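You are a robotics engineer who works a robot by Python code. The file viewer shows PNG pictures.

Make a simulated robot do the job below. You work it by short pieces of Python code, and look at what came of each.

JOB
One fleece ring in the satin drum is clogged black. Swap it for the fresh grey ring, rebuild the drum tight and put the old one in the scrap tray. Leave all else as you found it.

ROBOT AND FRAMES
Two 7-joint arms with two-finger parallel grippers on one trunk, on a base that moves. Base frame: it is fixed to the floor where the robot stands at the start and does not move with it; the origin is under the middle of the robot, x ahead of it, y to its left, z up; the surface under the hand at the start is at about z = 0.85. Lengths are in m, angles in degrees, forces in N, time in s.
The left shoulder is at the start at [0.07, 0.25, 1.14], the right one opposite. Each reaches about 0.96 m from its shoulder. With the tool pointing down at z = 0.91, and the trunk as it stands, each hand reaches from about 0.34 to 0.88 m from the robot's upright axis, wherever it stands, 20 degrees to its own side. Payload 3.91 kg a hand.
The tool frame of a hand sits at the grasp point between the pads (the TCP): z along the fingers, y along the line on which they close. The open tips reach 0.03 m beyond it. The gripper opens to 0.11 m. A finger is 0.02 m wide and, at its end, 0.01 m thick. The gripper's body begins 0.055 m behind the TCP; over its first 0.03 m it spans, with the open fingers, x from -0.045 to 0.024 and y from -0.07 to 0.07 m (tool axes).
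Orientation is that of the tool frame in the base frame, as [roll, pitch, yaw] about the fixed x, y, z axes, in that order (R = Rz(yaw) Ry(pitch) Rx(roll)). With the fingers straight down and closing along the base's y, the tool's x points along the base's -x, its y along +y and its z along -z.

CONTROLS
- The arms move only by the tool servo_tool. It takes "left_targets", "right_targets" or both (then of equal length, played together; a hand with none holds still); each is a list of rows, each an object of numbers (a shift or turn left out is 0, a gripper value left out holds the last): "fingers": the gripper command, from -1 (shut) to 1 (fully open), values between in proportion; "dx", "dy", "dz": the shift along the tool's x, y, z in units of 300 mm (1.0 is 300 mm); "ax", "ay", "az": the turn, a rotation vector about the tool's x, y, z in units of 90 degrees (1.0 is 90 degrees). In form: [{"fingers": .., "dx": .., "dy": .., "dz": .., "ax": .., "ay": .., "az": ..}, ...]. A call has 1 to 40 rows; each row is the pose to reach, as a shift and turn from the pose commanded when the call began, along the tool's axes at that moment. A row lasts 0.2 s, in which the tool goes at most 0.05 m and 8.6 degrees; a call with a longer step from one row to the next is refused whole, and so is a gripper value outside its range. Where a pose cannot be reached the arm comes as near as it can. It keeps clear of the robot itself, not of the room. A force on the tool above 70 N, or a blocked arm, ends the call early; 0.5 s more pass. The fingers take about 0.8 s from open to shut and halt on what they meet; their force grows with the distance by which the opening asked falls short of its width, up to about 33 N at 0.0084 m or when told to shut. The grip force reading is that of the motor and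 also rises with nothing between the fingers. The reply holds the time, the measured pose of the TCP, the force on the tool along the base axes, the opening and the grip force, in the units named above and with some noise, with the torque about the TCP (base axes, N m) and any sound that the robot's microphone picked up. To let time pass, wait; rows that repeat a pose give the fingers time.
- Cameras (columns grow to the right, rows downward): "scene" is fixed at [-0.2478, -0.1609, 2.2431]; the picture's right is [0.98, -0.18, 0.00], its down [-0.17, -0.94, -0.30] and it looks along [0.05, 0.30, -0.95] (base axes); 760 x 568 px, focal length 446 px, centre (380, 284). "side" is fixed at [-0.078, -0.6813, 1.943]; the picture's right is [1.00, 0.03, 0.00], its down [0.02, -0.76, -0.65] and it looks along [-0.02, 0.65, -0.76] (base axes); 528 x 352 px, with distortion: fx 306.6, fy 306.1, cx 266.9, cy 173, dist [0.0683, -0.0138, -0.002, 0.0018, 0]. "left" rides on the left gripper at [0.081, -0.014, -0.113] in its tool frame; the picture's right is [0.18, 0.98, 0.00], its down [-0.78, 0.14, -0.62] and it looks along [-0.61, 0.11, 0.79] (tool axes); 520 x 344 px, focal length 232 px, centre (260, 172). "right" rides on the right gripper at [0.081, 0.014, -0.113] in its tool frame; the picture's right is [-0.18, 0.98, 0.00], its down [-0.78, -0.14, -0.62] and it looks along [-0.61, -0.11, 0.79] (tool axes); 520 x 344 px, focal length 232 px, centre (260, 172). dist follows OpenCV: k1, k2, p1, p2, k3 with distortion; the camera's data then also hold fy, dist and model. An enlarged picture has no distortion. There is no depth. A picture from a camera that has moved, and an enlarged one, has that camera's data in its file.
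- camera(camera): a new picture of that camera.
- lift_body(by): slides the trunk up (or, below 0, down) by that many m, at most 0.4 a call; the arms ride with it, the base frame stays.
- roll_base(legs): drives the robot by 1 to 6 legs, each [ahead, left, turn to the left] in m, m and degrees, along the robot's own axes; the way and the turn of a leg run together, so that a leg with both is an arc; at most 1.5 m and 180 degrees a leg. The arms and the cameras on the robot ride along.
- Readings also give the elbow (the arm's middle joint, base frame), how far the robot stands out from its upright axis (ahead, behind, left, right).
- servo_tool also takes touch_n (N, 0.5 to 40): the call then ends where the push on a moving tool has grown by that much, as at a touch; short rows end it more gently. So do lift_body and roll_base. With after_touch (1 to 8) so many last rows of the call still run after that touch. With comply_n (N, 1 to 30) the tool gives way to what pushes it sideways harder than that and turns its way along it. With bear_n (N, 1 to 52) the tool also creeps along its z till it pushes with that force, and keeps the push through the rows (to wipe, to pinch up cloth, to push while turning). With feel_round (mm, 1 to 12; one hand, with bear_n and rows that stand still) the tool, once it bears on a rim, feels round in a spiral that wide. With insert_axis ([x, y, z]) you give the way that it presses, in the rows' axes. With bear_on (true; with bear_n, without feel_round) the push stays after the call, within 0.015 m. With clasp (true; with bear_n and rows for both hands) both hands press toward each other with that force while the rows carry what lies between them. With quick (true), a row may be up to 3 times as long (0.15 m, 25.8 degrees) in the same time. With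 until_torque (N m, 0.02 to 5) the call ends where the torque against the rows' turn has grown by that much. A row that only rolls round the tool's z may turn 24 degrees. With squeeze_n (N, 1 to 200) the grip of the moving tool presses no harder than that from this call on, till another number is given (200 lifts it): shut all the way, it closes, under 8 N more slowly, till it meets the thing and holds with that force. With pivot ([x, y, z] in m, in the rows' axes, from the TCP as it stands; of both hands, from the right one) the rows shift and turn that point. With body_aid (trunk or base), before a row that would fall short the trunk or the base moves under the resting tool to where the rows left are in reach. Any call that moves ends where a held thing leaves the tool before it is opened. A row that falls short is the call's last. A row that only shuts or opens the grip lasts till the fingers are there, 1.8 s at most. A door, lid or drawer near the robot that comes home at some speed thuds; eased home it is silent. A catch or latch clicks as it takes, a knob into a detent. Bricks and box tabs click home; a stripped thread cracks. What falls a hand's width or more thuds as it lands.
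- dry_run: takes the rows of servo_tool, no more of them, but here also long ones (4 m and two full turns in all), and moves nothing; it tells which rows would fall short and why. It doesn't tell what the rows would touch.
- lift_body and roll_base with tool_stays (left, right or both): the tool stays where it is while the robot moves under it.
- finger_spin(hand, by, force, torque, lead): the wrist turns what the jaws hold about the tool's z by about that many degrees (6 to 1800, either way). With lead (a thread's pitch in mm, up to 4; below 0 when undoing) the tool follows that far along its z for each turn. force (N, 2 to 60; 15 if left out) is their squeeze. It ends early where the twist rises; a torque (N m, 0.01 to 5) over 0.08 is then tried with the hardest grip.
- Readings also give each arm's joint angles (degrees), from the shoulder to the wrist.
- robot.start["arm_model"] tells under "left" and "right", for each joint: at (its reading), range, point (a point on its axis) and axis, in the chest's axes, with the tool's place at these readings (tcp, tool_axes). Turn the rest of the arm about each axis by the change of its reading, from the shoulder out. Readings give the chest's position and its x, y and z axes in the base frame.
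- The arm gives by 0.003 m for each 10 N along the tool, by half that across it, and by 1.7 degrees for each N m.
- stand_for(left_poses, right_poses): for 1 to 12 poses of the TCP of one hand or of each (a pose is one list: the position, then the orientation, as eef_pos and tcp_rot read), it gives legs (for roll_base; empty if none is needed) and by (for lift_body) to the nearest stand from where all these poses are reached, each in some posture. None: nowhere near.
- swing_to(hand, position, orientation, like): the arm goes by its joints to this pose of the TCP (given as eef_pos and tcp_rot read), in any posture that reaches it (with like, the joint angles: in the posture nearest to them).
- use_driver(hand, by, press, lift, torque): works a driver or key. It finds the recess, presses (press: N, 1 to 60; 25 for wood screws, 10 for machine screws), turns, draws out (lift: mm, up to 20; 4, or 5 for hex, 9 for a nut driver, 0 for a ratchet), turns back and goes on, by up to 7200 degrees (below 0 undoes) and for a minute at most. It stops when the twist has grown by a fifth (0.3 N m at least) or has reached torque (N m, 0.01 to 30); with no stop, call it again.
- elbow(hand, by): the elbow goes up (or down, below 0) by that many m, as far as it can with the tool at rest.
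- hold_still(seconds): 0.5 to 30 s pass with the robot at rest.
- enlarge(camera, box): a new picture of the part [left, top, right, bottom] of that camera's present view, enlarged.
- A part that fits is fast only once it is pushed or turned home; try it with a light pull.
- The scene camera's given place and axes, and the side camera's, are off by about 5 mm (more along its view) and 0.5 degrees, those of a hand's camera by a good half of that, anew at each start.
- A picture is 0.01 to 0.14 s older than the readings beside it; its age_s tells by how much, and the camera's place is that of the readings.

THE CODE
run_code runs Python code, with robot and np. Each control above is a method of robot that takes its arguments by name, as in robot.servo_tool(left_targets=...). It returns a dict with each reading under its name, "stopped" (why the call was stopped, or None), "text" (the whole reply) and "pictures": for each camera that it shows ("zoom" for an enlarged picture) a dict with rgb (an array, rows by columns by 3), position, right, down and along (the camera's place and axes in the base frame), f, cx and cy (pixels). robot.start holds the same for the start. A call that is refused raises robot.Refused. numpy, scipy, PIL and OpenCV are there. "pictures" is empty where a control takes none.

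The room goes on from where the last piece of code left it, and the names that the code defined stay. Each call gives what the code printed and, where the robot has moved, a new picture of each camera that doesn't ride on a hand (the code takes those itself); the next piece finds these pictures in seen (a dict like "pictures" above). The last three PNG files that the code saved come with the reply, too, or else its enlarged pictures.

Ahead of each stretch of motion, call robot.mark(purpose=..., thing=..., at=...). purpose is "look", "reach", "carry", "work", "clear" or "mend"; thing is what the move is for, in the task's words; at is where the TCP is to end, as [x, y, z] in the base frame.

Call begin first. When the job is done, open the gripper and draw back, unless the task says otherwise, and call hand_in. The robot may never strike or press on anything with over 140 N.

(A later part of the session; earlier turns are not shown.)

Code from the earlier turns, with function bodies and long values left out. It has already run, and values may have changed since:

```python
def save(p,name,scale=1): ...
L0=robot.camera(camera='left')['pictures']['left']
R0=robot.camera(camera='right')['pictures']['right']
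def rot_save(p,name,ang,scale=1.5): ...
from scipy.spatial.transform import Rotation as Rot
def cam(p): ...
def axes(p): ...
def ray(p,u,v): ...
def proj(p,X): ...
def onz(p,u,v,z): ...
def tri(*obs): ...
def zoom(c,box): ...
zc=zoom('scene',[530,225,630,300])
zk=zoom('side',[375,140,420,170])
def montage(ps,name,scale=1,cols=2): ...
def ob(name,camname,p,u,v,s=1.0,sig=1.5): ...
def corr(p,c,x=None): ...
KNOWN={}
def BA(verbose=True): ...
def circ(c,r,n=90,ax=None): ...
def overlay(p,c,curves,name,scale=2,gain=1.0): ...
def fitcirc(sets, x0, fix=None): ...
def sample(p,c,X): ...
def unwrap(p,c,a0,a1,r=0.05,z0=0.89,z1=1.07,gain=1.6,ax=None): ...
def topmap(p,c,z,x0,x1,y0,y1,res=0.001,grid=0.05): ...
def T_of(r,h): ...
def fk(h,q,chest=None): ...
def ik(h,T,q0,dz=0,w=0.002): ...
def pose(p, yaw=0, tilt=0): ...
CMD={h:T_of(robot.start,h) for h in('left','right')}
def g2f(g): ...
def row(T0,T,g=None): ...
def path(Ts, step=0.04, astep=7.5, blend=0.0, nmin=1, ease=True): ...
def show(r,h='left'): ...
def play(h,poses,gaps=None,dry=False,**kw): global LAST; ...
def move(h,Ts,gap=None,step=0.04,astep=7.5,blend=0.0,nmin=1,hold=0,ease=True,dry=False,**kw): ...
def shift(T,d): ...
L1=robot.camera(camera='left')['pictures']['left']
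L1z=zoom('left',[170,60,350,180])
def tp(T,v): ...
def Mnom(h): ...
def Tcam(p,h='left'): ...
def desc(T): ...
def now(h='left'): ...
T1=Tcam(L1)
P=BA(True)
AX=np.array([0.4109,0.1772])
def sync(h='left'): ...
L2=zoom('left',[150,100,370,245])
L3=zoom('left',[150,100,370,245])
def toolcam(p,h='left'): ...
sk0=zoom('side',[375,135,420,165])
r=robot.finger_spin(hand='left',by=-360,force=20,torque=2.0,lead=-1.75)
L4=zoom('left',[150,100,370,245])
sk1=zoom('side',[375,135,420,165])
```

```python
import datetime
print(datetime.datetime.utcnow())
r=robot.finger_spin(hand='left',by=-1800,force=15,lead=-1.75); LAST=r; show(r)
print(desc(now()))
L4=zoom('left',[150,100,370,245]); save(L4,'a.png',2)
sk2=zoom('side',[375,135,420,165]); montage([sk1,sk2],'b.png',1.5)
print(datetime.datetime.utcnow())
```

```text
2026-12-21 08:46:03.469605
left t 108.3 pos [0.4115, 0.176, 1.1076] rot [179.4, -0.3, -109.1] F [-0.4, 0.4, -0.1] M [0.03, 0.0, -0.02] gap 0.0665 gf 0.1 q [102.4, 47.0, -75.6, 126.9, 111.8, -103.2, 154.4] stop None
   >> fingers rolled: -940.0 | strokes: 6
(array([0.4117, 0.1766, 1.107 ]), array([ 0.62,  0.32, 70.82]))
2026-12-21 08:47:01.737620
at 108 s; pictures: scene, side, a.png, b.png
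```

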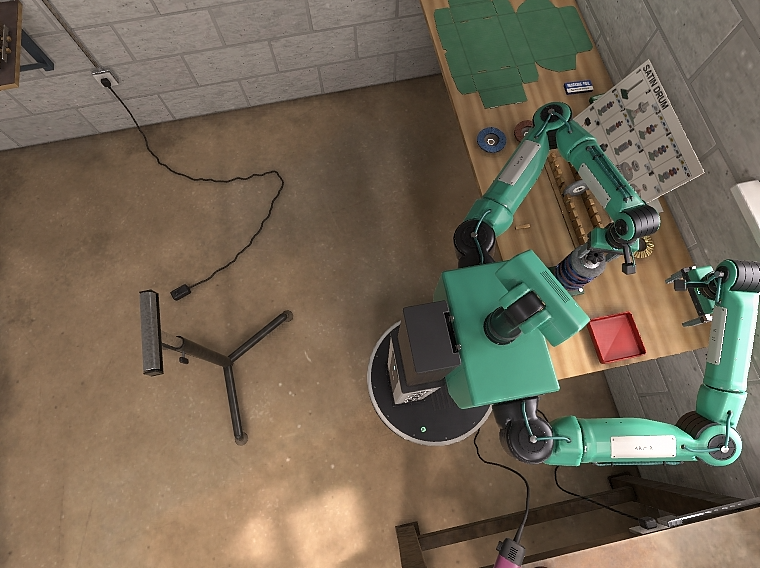

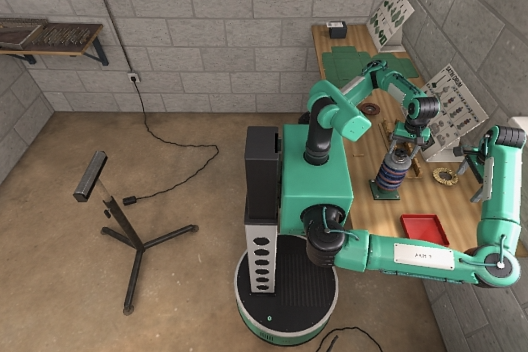

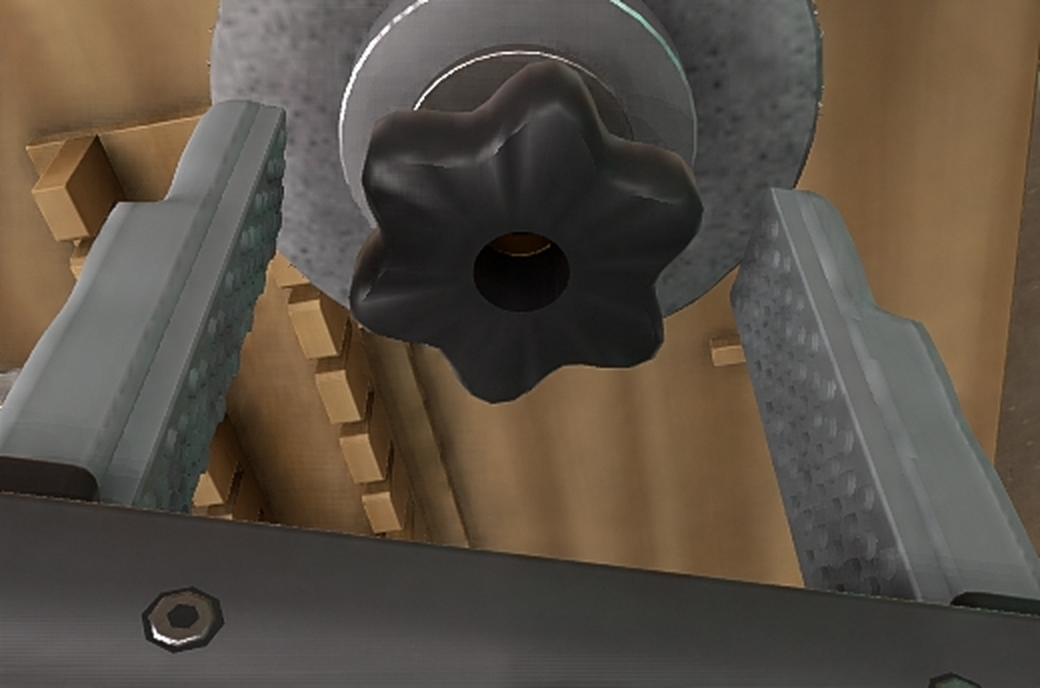

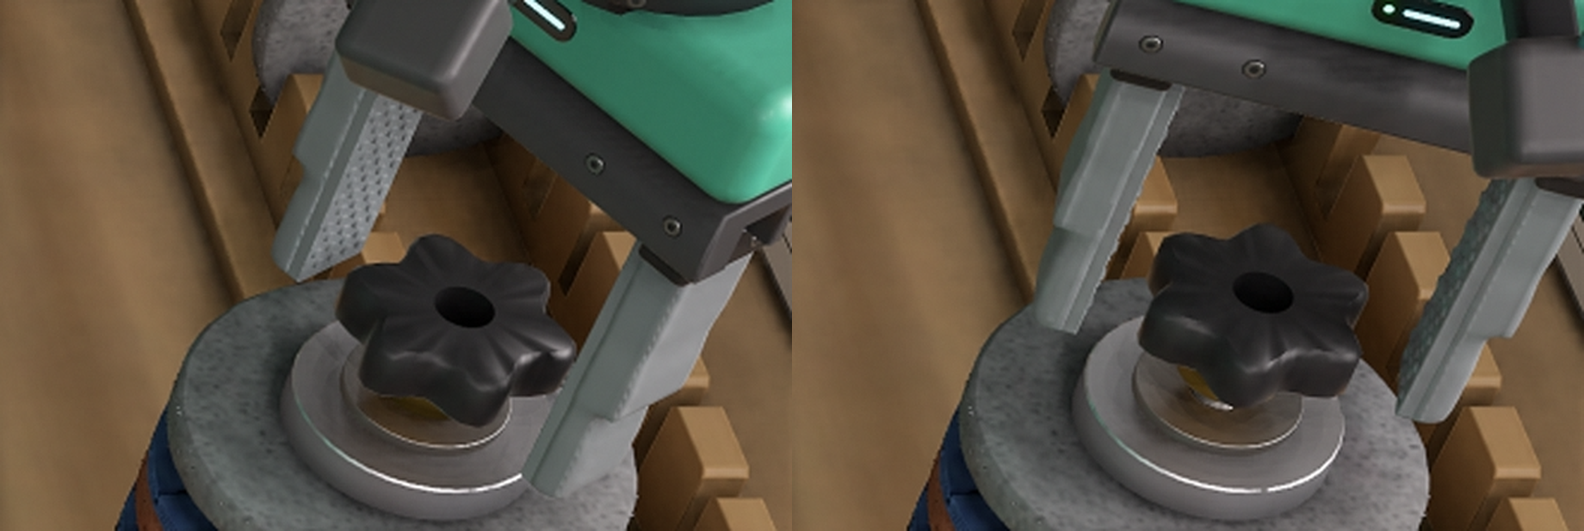

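```python
r=robot.finger_spin(hand='left',by=-1800,force=15,lead=-1.75); LAST=r; show(r)
print(desc(now()))
L4=zoom('left',[150,100,370,245]); save(L4,'a.png',1.5)
sk3=zoom('side',[375,135,420,165]); montage([sk2,sk3],'b.png',1.5)
```

```text
left t 191.2 pos [0.4108, 0.1759, 1.1125] rot [179.5, 0.3, -42.4] F [-0.2, 0.4, -1.0] M [0.02, -0.01, 0.01] gap 0.0662 gf 0.0 q [86.4, 41.9, -56.6, 126.8, 108.0, -116.0, -134.0] stop it turns too hard, or the strokes slip, at about 1.25 N m
   >> fingers rolled: -548.0 | strokes: 7 | stopped: it turns too hard, or the strokes slip, at about 1.25 N m
(array([0.412 , 0.1782, 1.1106]), array([  0.45,  -0.2 , 137.48]))
at 191 s; pictures: scene, side, a.png, b.png
```

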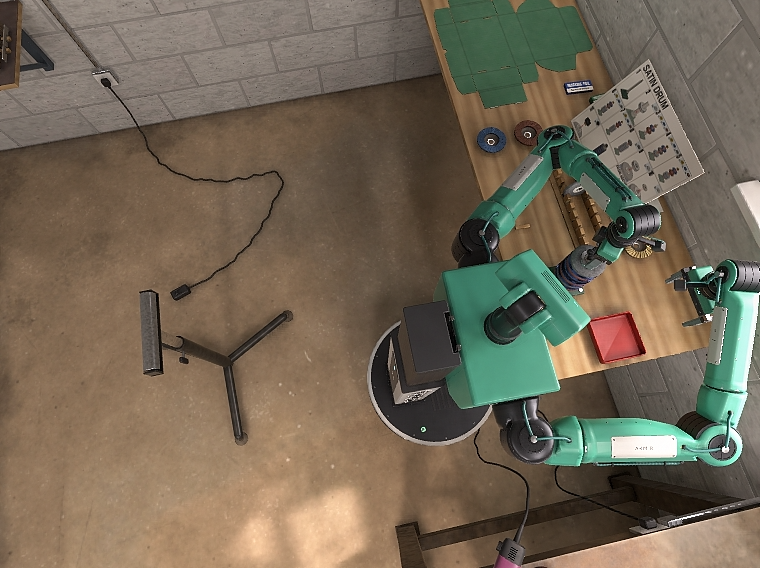

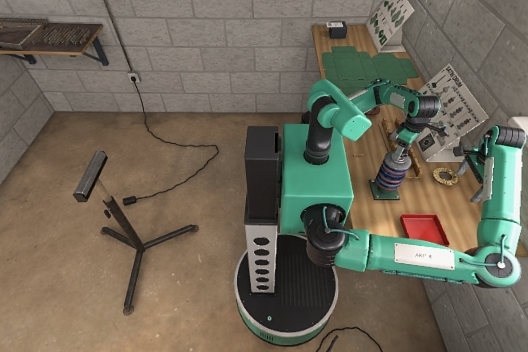

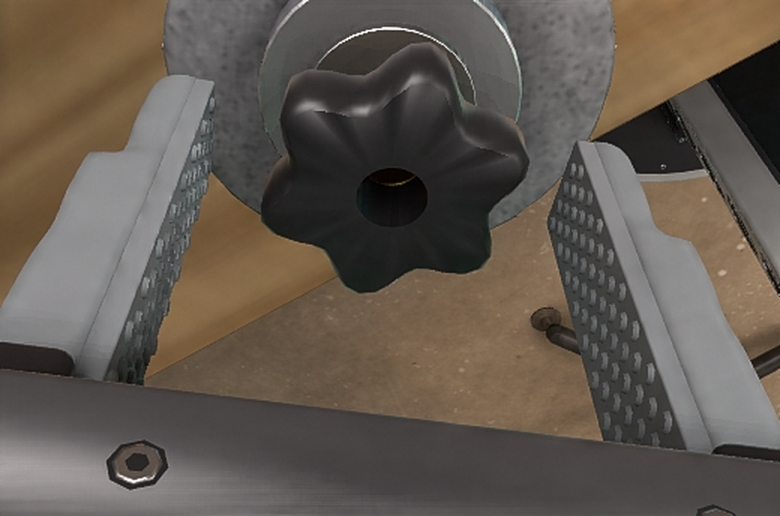

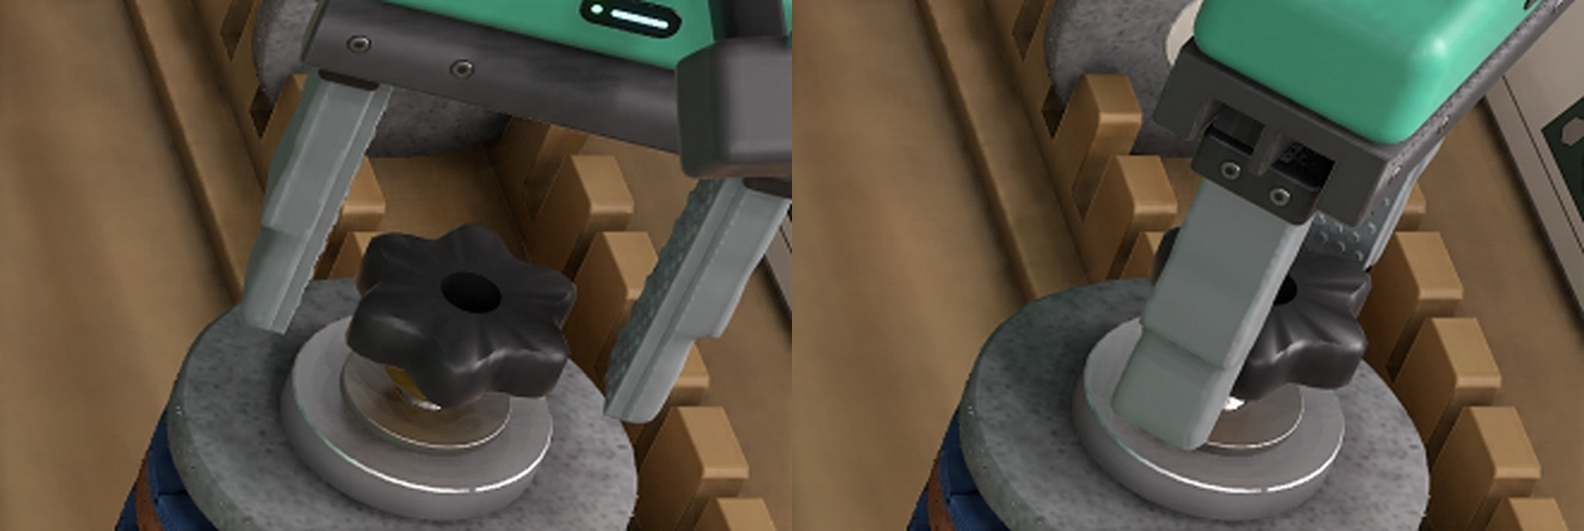

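```python
print(r['text'])
c1=zoom('scene',[575,235,625,275]); s1=zoom('side',[385,145,415,170]); l1=zoom('left',[200,105,320,200])
save(c1,'a.png',1.3);save(s1,'b.png',2);save(l1,'c.png',2)
for nm,p,uv in [('sk0',sk0,(462,312)),('sk1',sk1,(465,307)),('sk2',sk2,(471,291))]:
    q=corr(p,'side');o,d=ray(q,uv[0]/1.5,uv[1]/1.5); t=((AX-o[:2])@d[:2])/(d[:2]@d[:2]); print(nm,o+t*d)
```

```text
time_s: 191.2
left_eef_pos: [0.4108, 0.1759, 1.1125]
left_tcp_rot: [179.5, 0.3, -42.4]
left_ft_force: [-0.2, 0.4, -1.0]
left_mean force: [0.11, -0.07, 0.14]
left_wrist_torque: [0.02, -0.01, 0.01]
left_finger_gap: 0.0662
left_grasp_force: 0.0
left_joint angles: [86.4, 41.9, -56.6, 126.8, 108.0, -116.0, -134.0]
left_elbow: [0.3801, 0.5045, 1.1345]
right_eef_pos: [0.5785, 0.0053, 1.1265]
right_tcp_rot: [-179.9, -0.1, -180.0]
right_ft_force: [-0.9, -0.2, -0.4]
right_mean force: [0.13, -0.11, -0.05]
right_wrist_torque: [-0.03, -0.02, 0.02]
right_finger_gap: 0.11
right_grasp_force: 0.0
right_joint angles: [94.3, 12.9, -69.3, 86.1, -87.2, 111.9, -105.5]
right_elbow: [0.4643, -0.3203, 1.1812]
trunk travel left (down, up): [-0.579, 0.361]
robot x, y, heading: [0.002, -0.0016, -0.2]
stands out: [0.627, 0.29, 0.588, 0.398]
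chest position: [0.0048, 0.0004, 1.1429]
chest axes: [[1.0, 0.0, -0.0041], [0.0, 1.0, -0.0008], [0.0041, 0.0008, 1.0]]
fingers rolled: -548.0
strokes: 7
stopped: it turns too hard, or the strokes slip, at about 1.25 N m
sk0 [0.4107 0.1773 1.0884]
sk1 [0.4108 0.1772 1.0901]
sk2 [0.4106 0.1774 1.0949]
at 191 s; pictures: a.png, b.png, c.png
```

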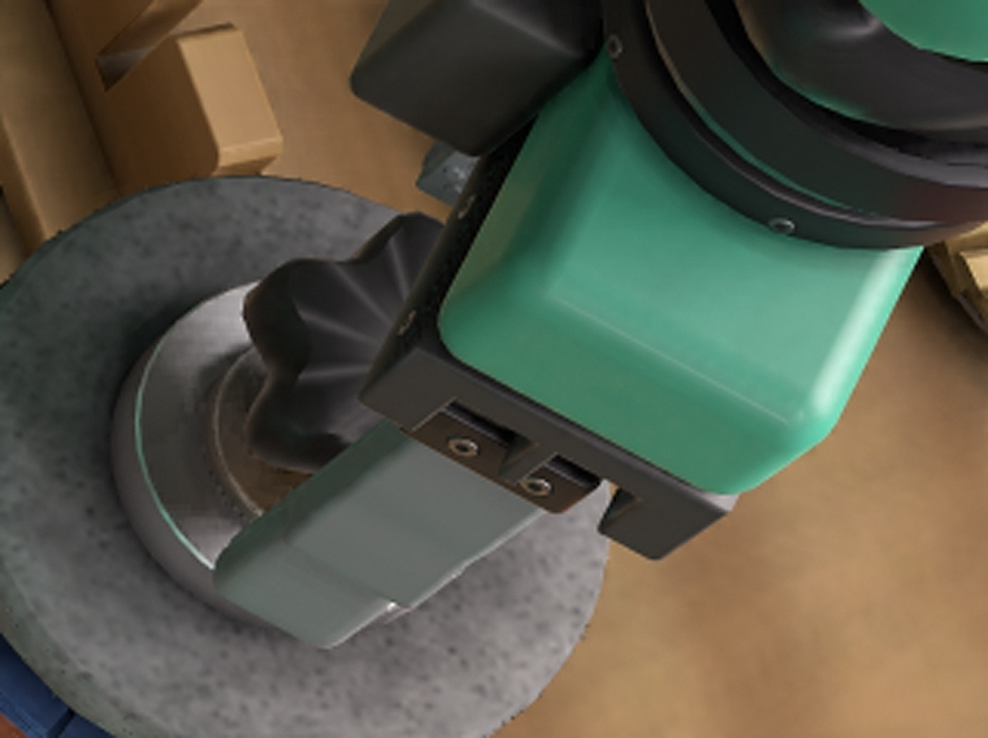

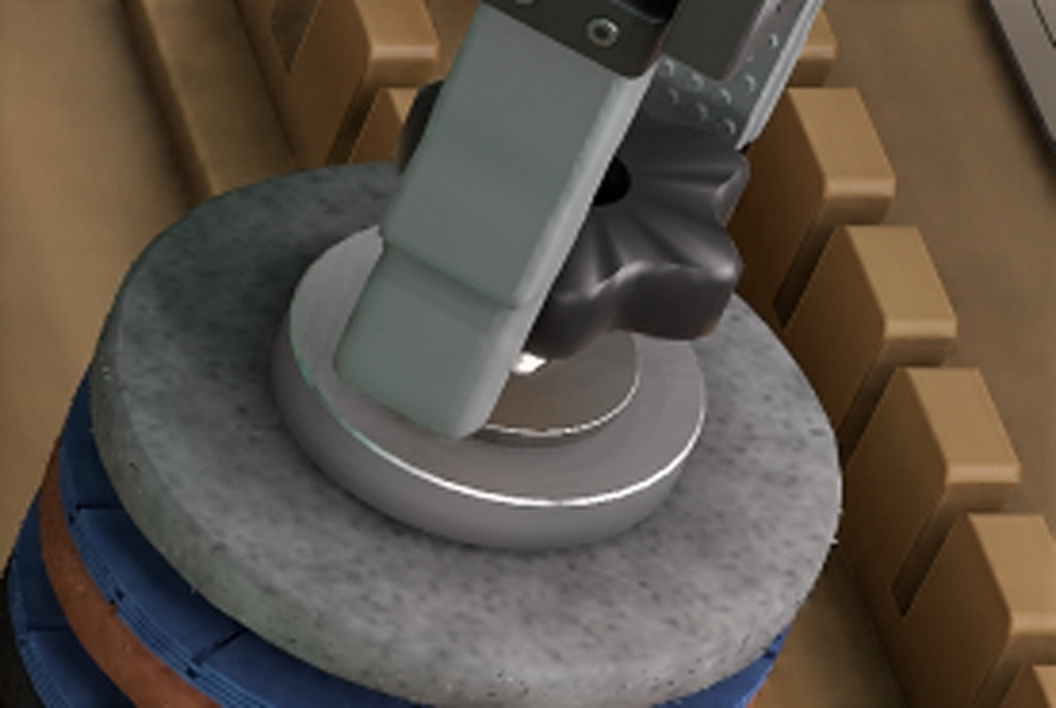

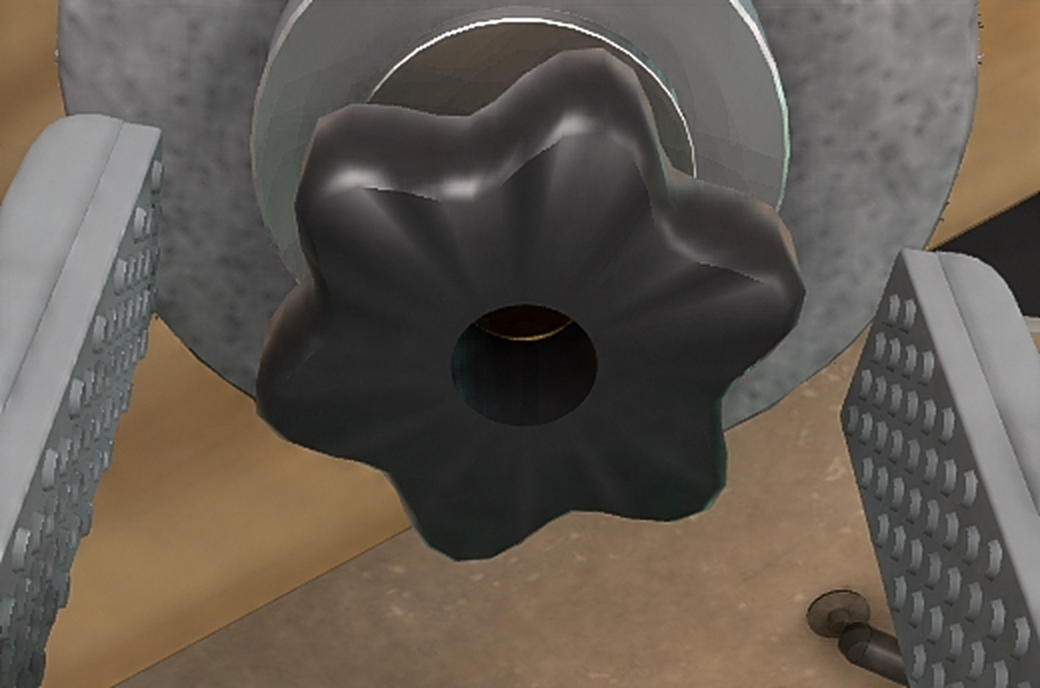

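```python
def zax(p,c,u,v,off=(0,0)):
    q=corr(p,c);o,d=ray(q,u,v); A=AX+off; t=((A-o[:2])@d[:2])/(d[:2]@d[:2]); return o+t*d
print(zax(sk2,'side',501/1.5,294/1.5,(0.006,0)),zax(s1,'side',630/2,182/2,(0.006,0)))
robot.mark(purpose='mend',thing='star knob: free the wrist to go on undoing',at=[0.411,0.177,1.111])
r=robot.elbow(hand='left',by=0.2); LAST=r; show(r); print(r['left_elbow'],desc(now()))
l1=zoom('left',[200,105,320,200]); save(l1,'a.png',1.5)
```

```text
[0.4172 0.1771 1.0944] [0.4174 0.1769 1.0957]
left t 193.2 pos [0.4111, 0.1761, 1.1124] rot [179.3, 0.4, -42.5] F [0.3, -0.3, 0.9] M [0.01, 0.0, 0.02] gap 0.0662 gf 0.0 q [130.4, 46.6, -107.3, 126.7, 120.0, -85.0, -147.9] stop None
[0.2937, 0.5255, 1.3251] (array([0.4124, 0.1784, 1.1105]), array([  0.48,  -0.24, 137.48]))
at 193 s; pictures: scene, side, a.png
```

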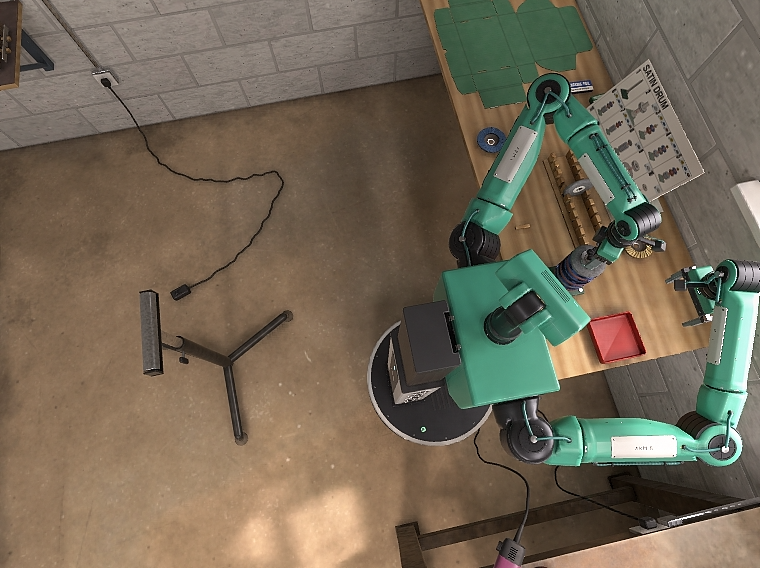

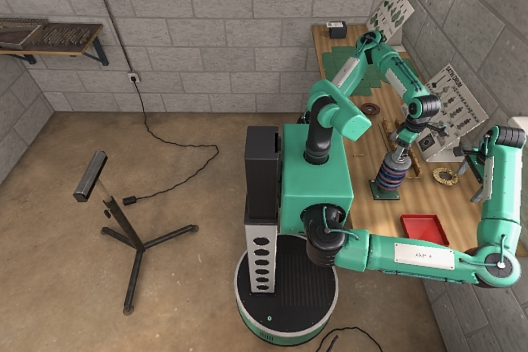

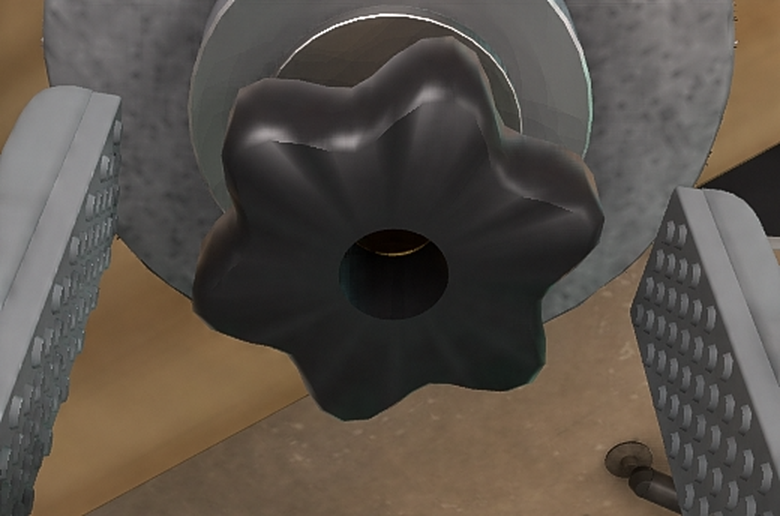

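```python
def avgT(Ts):
    T=np.eye(4);T[:3,3]=np.mean([t[:3,3] for t in Ts],0);T[:3,:3]=Rot.from_matrix([t[:3,:3] for t in Ts]).mean().as_matrix();return T
def est(h='left'): return avgT([T_of(LAST,h),now(h)])
print(desc(T_of(LAST,'left')),desc(now()),desc(est()))
tc=toolcam(l1)
for z in (0.012,0.015,0.018):
    a,b=onz(tc,339/1.5,272/1.5,z),onz(tc,448/1.5,276/1.5,z); print(z,onz(tc,394/1.5,274/1.5,z),np.linalg.norm(a-b))
t3=toolcam(L3); print(np.linalg.norm(onz(t3,471/2,284/2,0.012)-onz(t3,567/2,286/2,0.012)))
c=onz(tc,394/1.5,274/1.5,0.015)
for uv in [(450,40),(603,215),(538,385),(340,421),(194,300),(243,88)]:
    X=onz(tc,uv[0]/1.5,uv[1]/1.5,0.020)-c; print(np.degrees(np.arctan2(X[1],X[0])).round(1),np.hypot(*X[:2]).round(4))
CMD['left']=est()
r=play('left',[pose([*AX,1.1105],137.5+a) for a in np.arange(0,301,20)],dry=True)
```

```text
(array([0.4111, 0.1761, 1.1124]), array([  0.7,  -0.4, 137.5])) (array([0.4124, 0.1784, 1.1105]), array([  0.48,  -0.24, 137.48])) (array([0.4117, 0.1773, 1.1114]), array([  0.59,  -0.32, 137.49]))
0.012 [ 0.0029 -0.0004  0.012 ] 0.01230416520608195
0.015 [ 0.0009 -0.0001  0.015 ] 0.012615656776780166
0.018 [-0.0011  0.0003  0.018 ] 0.012927148347478375
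0.012624580979138461
2.4 0.027
68.4 0.0248
127.6 0.0277
-175.4 0.0275
-116.5 0.0254
-48.4 0.0266
left hand would fall short: row 10, 11, 12, 13, 14, 15, 16 (row 10: joint 6, 7 at its end (1 is at the shoulder); short by 0.002 m and 142.0 degrees; another posture of the arm reaches the last pose; with body_aid the robot looks for a place from which the rows are in reach)
at 193 s; pictures: scene, side
```

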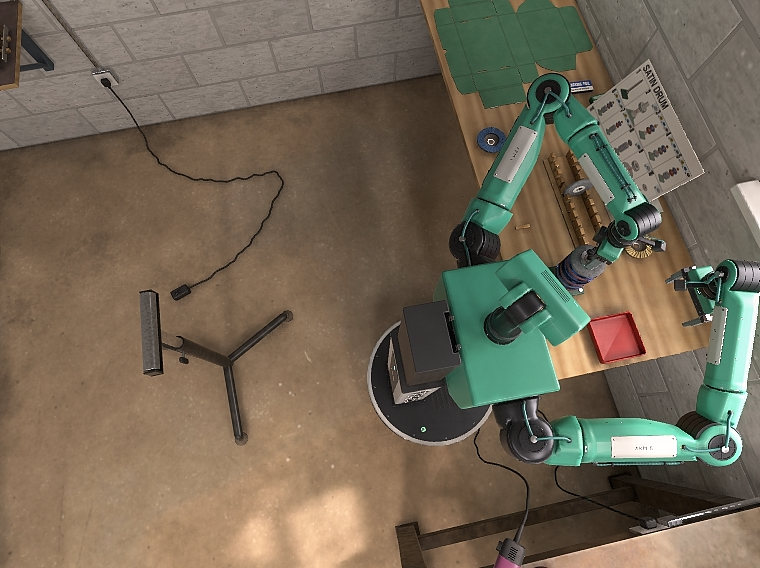

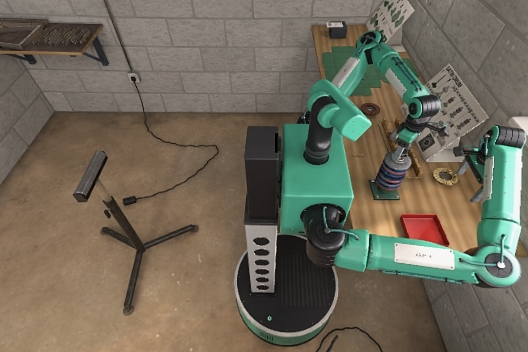

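```python
def rollrows(deg,dz=0.0,g=None,st=22,ease=True):
    # deg: yaw change seen from above (+ = undo); dz: rise
    n=int(np.ceil(abs(deg)/st+ (1 if ease else 0))); v=np.ones(n)
    if ease and n>2: v[0]=v[-1]=0.5
    u=np.cumsum(v)/v.sum()
    rows=[dict(az=float(-deg*x/90),dz=float(-dz*x/0.3)) for x in u]
    if g is not None:
        for r_ in rows: r_['fingers']=g2f(g)
    return rows
def roll(deg,dz=0.0,g=None,st=22,pre=[],**kw):
    global LAST
    r=robot.servo_tool(left_targets=pre+rollrows(deg,dz,g,st),**kw); LAST=r
    D=np.eye(4);D[:3,:3]=Rot.from_euler('z',-deg,degrees=True).as_matrix();D[2,3]=-dz
    CMD['left']=CMD['left']@D if not r['stopped'] else est()
    show(r); return r
print(robot.dry_run(left_targets=rollrows(294,0.0015))['text'])
```

```text
every row is in reach
at 193 s; pictures: scene, side
```

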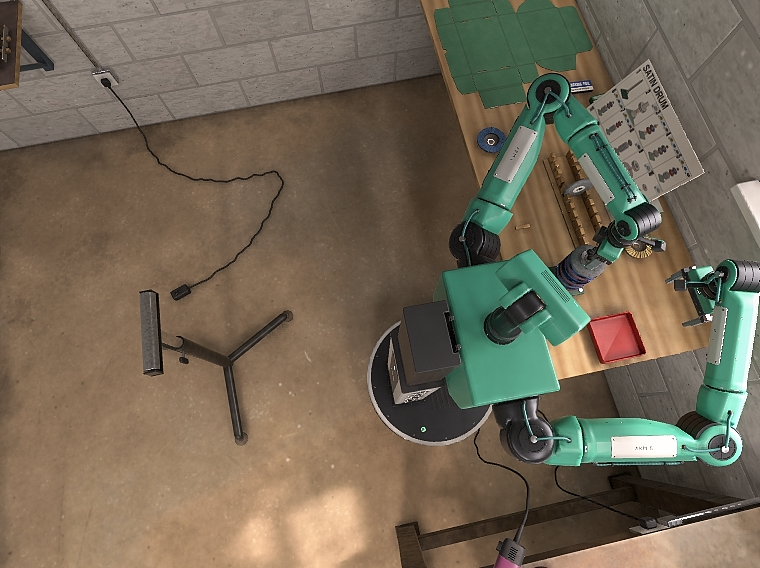

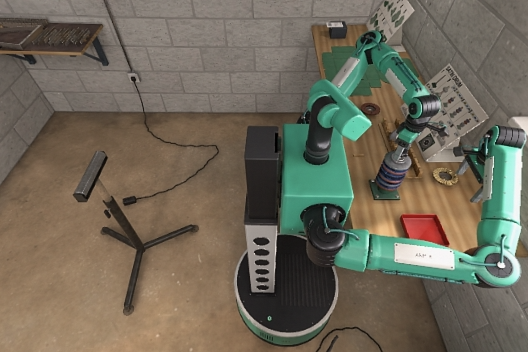

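```python
CMD['left']=shift(est(),[-0.0007,0.0002,0])
robot.mark(purpose='work',thing='star knob: undo it',at=[0.411,0.177,1.111])
Tg=pose([*AX,1.1095],131.5)
r=play('left',[Tg]*4,[0.055,0.0,0.0,0.0],squeeze_n=15)
r=roll(300,0.0018,st=20,until_torque=0.6); print(r['left_elbow'],desc(now()),desc(CMD['left']))
l1=zoom('left',[200,105,320,200]); save(l1,'a.png',1.5)
s1=zoom('side',[385,145,415,170]); save(s1,'b.png',1.5)
```

```text
left t 195.3 pos [0.4118, 0.1763, 1.1106] rot [179.9, 0.0, -48.3] F [0.1, 0.1, -0.4] M [0.03, -0.06, 0.01] gap 0.0434 gf 12.2 q [130.2, 46.6, -107.2, 127.1, 119.2, -84.7, -153.3] stop None
   >> left joints allow a turn about the tool's z of: [20.0, -350.0]
left t 196.2 pos [0.4116, 0.1764, 1.1104] rot [179.9, 0.0, -40.1] F [-0.5, 0.2, -0.4] M [0.04, -0.02, -0.04] gap 0.0486 gf 15.9 q [130.7, 46.5, -107.7, 127.2, 119.3, -84.4, -145.3] stop stopped in row 3 (left hand): the torque grew by the amount asked; the commanded pose is now the measured one
   >> left joints allow a turn about the tool's z of: [30.0, -340.0] | stopped in row 3 (left hand): the torque grew by the amount asked; the commanded pose is now the measured one
[0.2926, 0.5268, 1.3283] (array([0.4115, 0.1772, 1.1096]), array([  0.05,  -0.05, 139.83])) (array([0.4116, 0.1768, 1.11  ]), array([  0.07,  -0.02, 139.86]))
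at 196 s; pictures: scene, side, a.png, b.png
```

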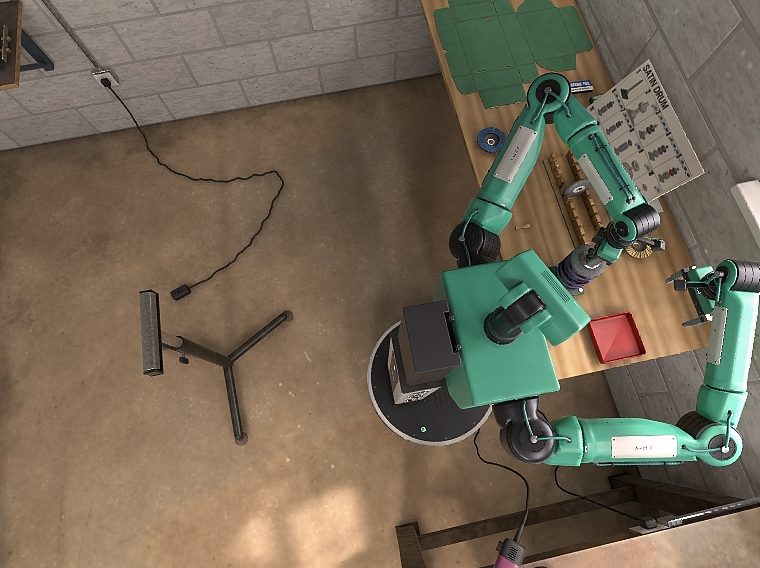

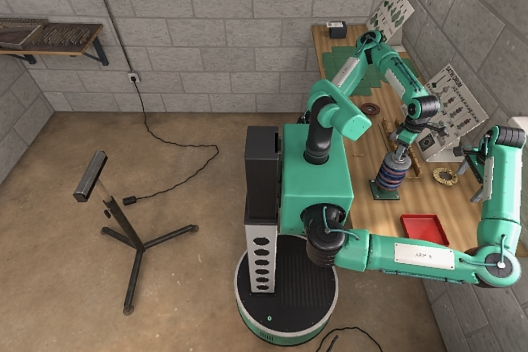

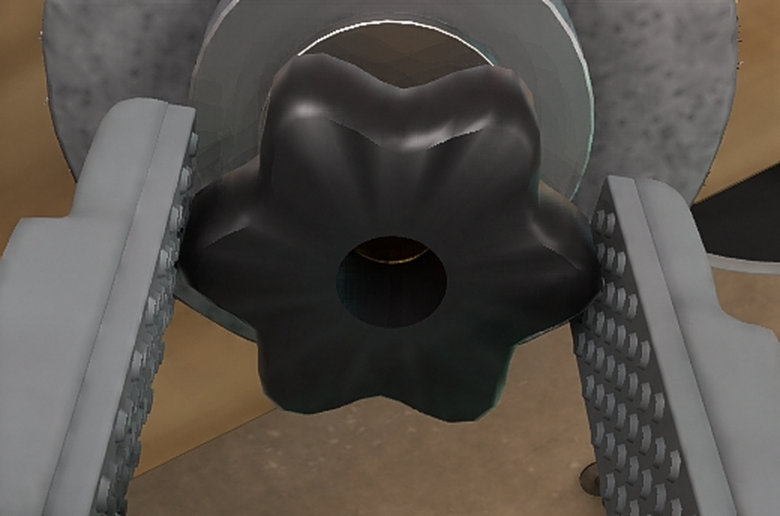

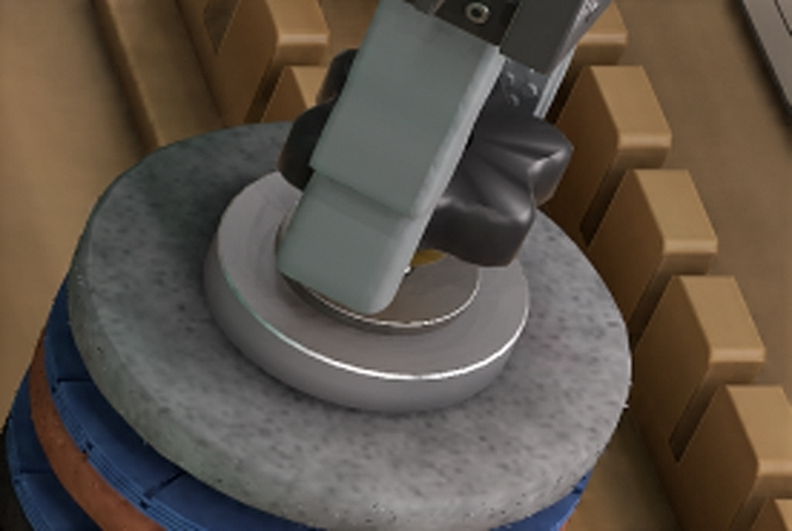

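```python
robot.mark(purpose='work',thing='star knob: light pull to feel if it is free',at=[0.4116,0.1768,1.112])
r=move('left',shift(CMD['left'],[0,0,0.002]),hold=2); print(r.get('left_mean force'),desc(now()))
l2=zoom('left',[200,105,320,200]); s2=zoom('side',[385,145,415,170]); montage([l1,l2,s1,s2],'a.png',1.3)
```

```text
left t 196.9 pos [0.4116, 0.1765, 1.1104] rot [179.9, 0.0, -40.0] F [-1.4, -1.5, -6.5] M [0.01, -0.04, -0.04] gap 0.0486 gf 15.6 q [130.7, 46.6, -107.7, 127.2, 119.4, -84.4, -145.1] stop None
   >> left joints allow a turn about the tool's z of: [30.0, -340.0]
[-0.54, -1.39, -5.04] (array([0.4119, 0.1774, 1.1094]), array([  0.17,   0.04, 140.02]))
at 197 s; pictures: scene, side, a.png
```

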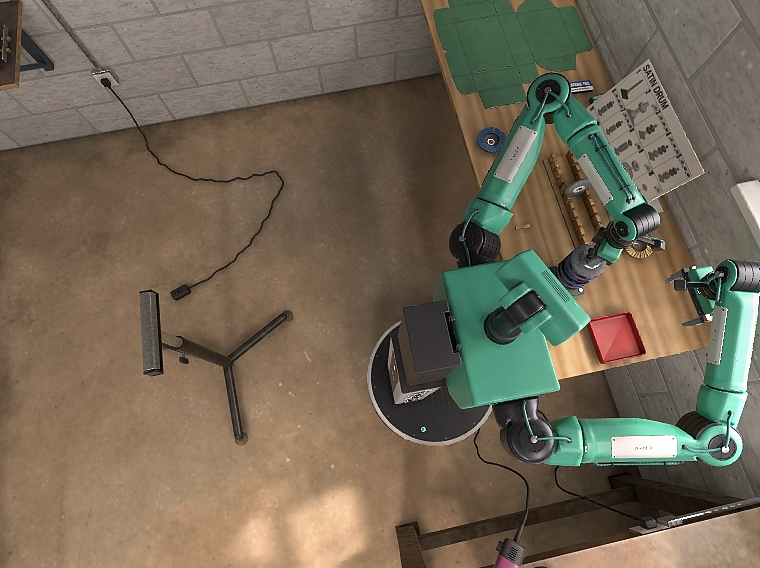

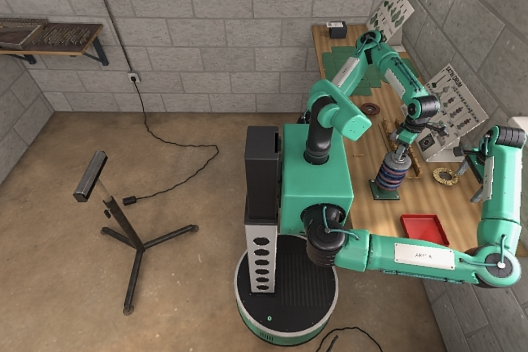

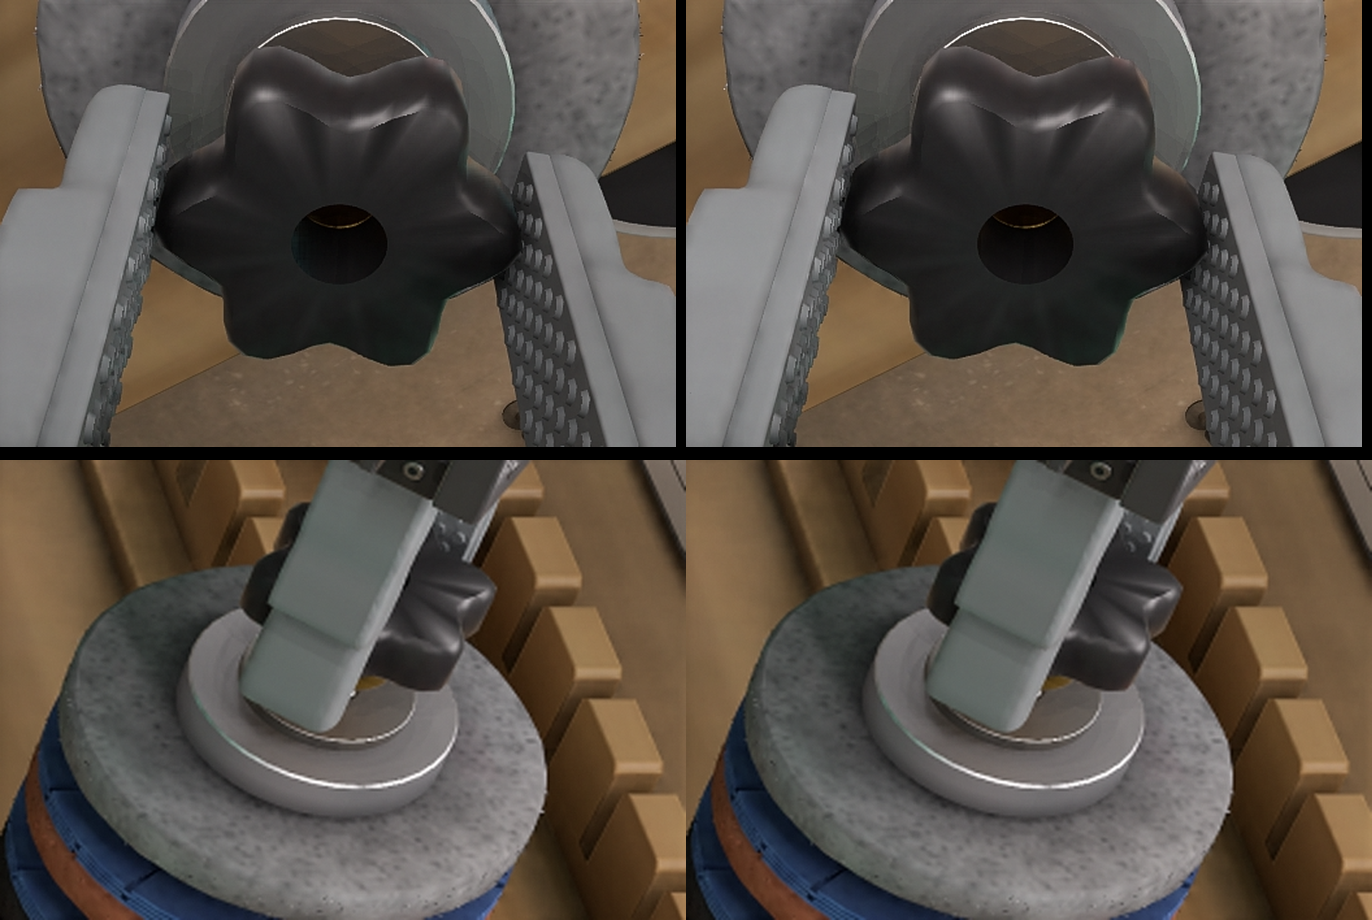

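```python
robot.mark(purpose='work',thing='star knob: undo it',at=[0.4116,0.1768,1.112])
def rawroll(degs,dzs=None,**kw):
    global LAST
    dzs=[0]*len(degs) if dzs is None else dzs
    r=robot.servo_tool(left_targets=[dict(az=float(-d/90),dz=float(-z/0.3)) for d,z in zip(degs,dzs)],**kw); LAST=r
    D=np.eye(4);D[:3,:3]=Rot.from_euler('z',-degs[-1],degrees=True).as_matrix();D[2,3]=-dzs[-1]
    CMD['left']=CMD['left']@D if not r['stopped'] else est()
    show(r); return r
r=rawroll(list(np.arange(4,61,4)),until_torque=0.35)
l2=zoom('left',[200,105,320,200]); s2=zoom('side',[385,145,415,170]); montage([l1,l2,s1,s2],'a.png',1.3)
```

```text
left t 200.3 pos [0.4123, 0.1763, 1.1124] rot [-180.0, 0.1, 20.1] F [0.3, 0.2, -0.5] M [0.0, -0.01, -0.02] gap 0.0486 gf 16.1 q [137.8, 44.5, -115.8, 127.1, 122.3, -79.7, -88.0] stop None
   >> left joints allow a turn about the tool's z of: [90.0, -280.0]
at 200 s; pictures: scene, side, a.png
```

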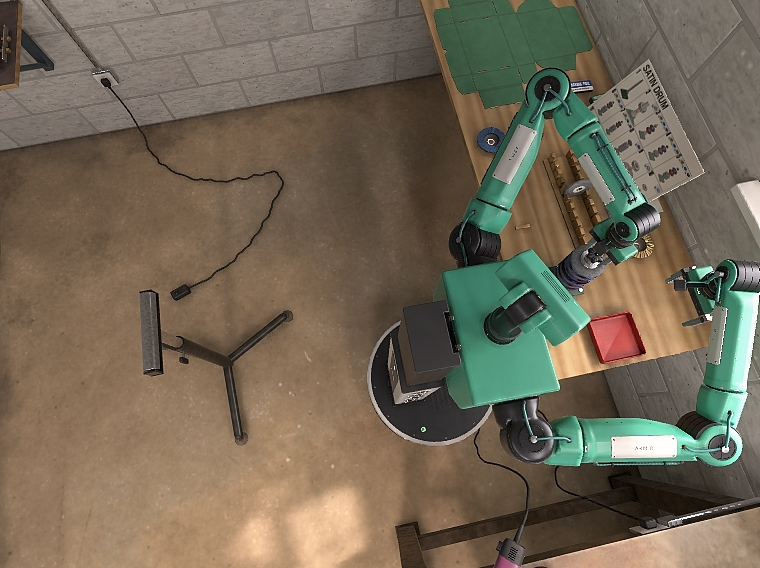

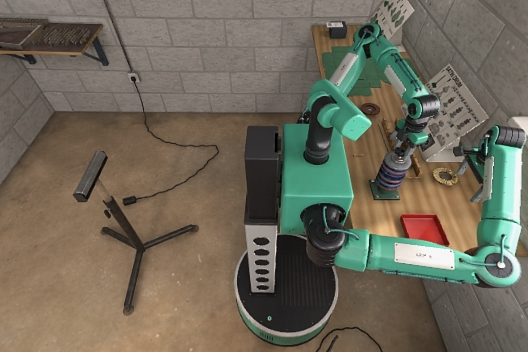

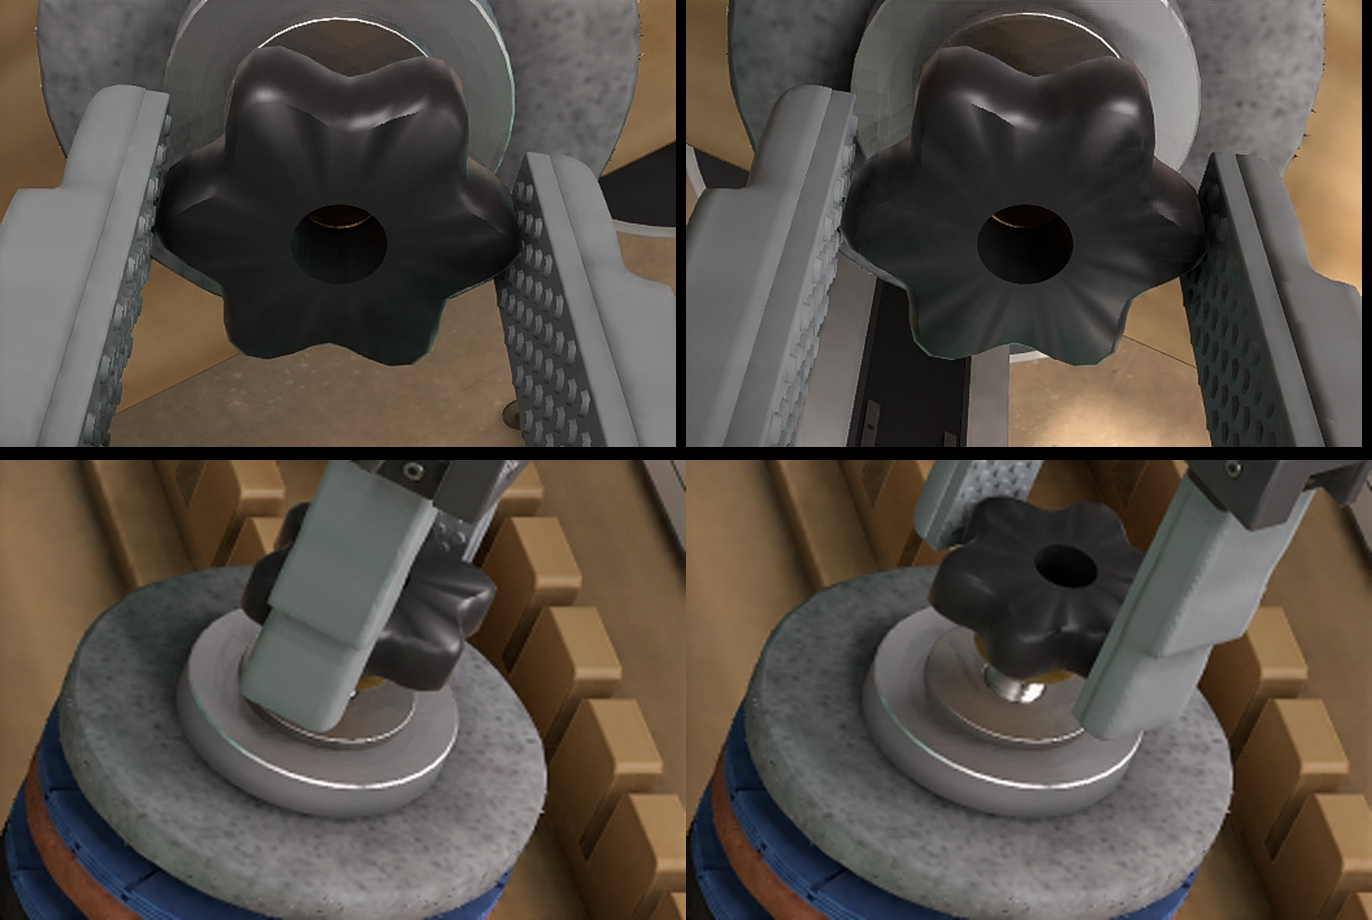

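```python
print(zax(s2,'side',(1066-686)/1.3,(567-460)/1.3),desc(now()),desc(CMD['left']))
KG=dict(T=CMD['left'].copy(),pic=l2)
KP=np.array([0.415,0.335])
T0=CMD['left']
robot.mark(purpose='carry',thing='star knob: set it aside on the bench',at=[*KP,0.892])
r=move('left',shift(T0,[0,0,0.028]),step=0.01)
lk=zoom('left',[200,60,320,200]); sK=zoom('side',[380,135,420,170]); cK=zoom('scene',[570,230,625,280])
save(sK,'a.png',2); save(cK,'b.png',1.3)
Ts=[pose([0.412,0.20,1.145],208),pose([0.415,0.31,1.11],245),pose([*KP,1.02],270),pose([*KP,0.902],300)]
move('left',Ts,blend=1.0,dry=True)
```

```text
[0.4105 0.1774 1.0984] (array([0.4111, 0.1779, 1.1118]), array([  -0.04,   -0.07, -159.96])) (array([0.4116, 0.1768, 1.112 ]), array([   0.02,   -0.08, -160.14]))
left t 201.6 pos [0.4121, 0.1764, 1.1399] rot [179.9, 0.1, 20.1] F [-0.1, -0.6, -0.9] M [-0.04, -0.03, 0.02] gap 0.0486 gf 15.5 q [140.2, 44.3, -114.3, 124.8, 125.7, -82.6, -89.5] stop None
   >> left joints allow a turn about the tool's z of: [90.0, -280.0]
every row is in reach
at 202 s; pictures: scene, side, a.png, b.png
```

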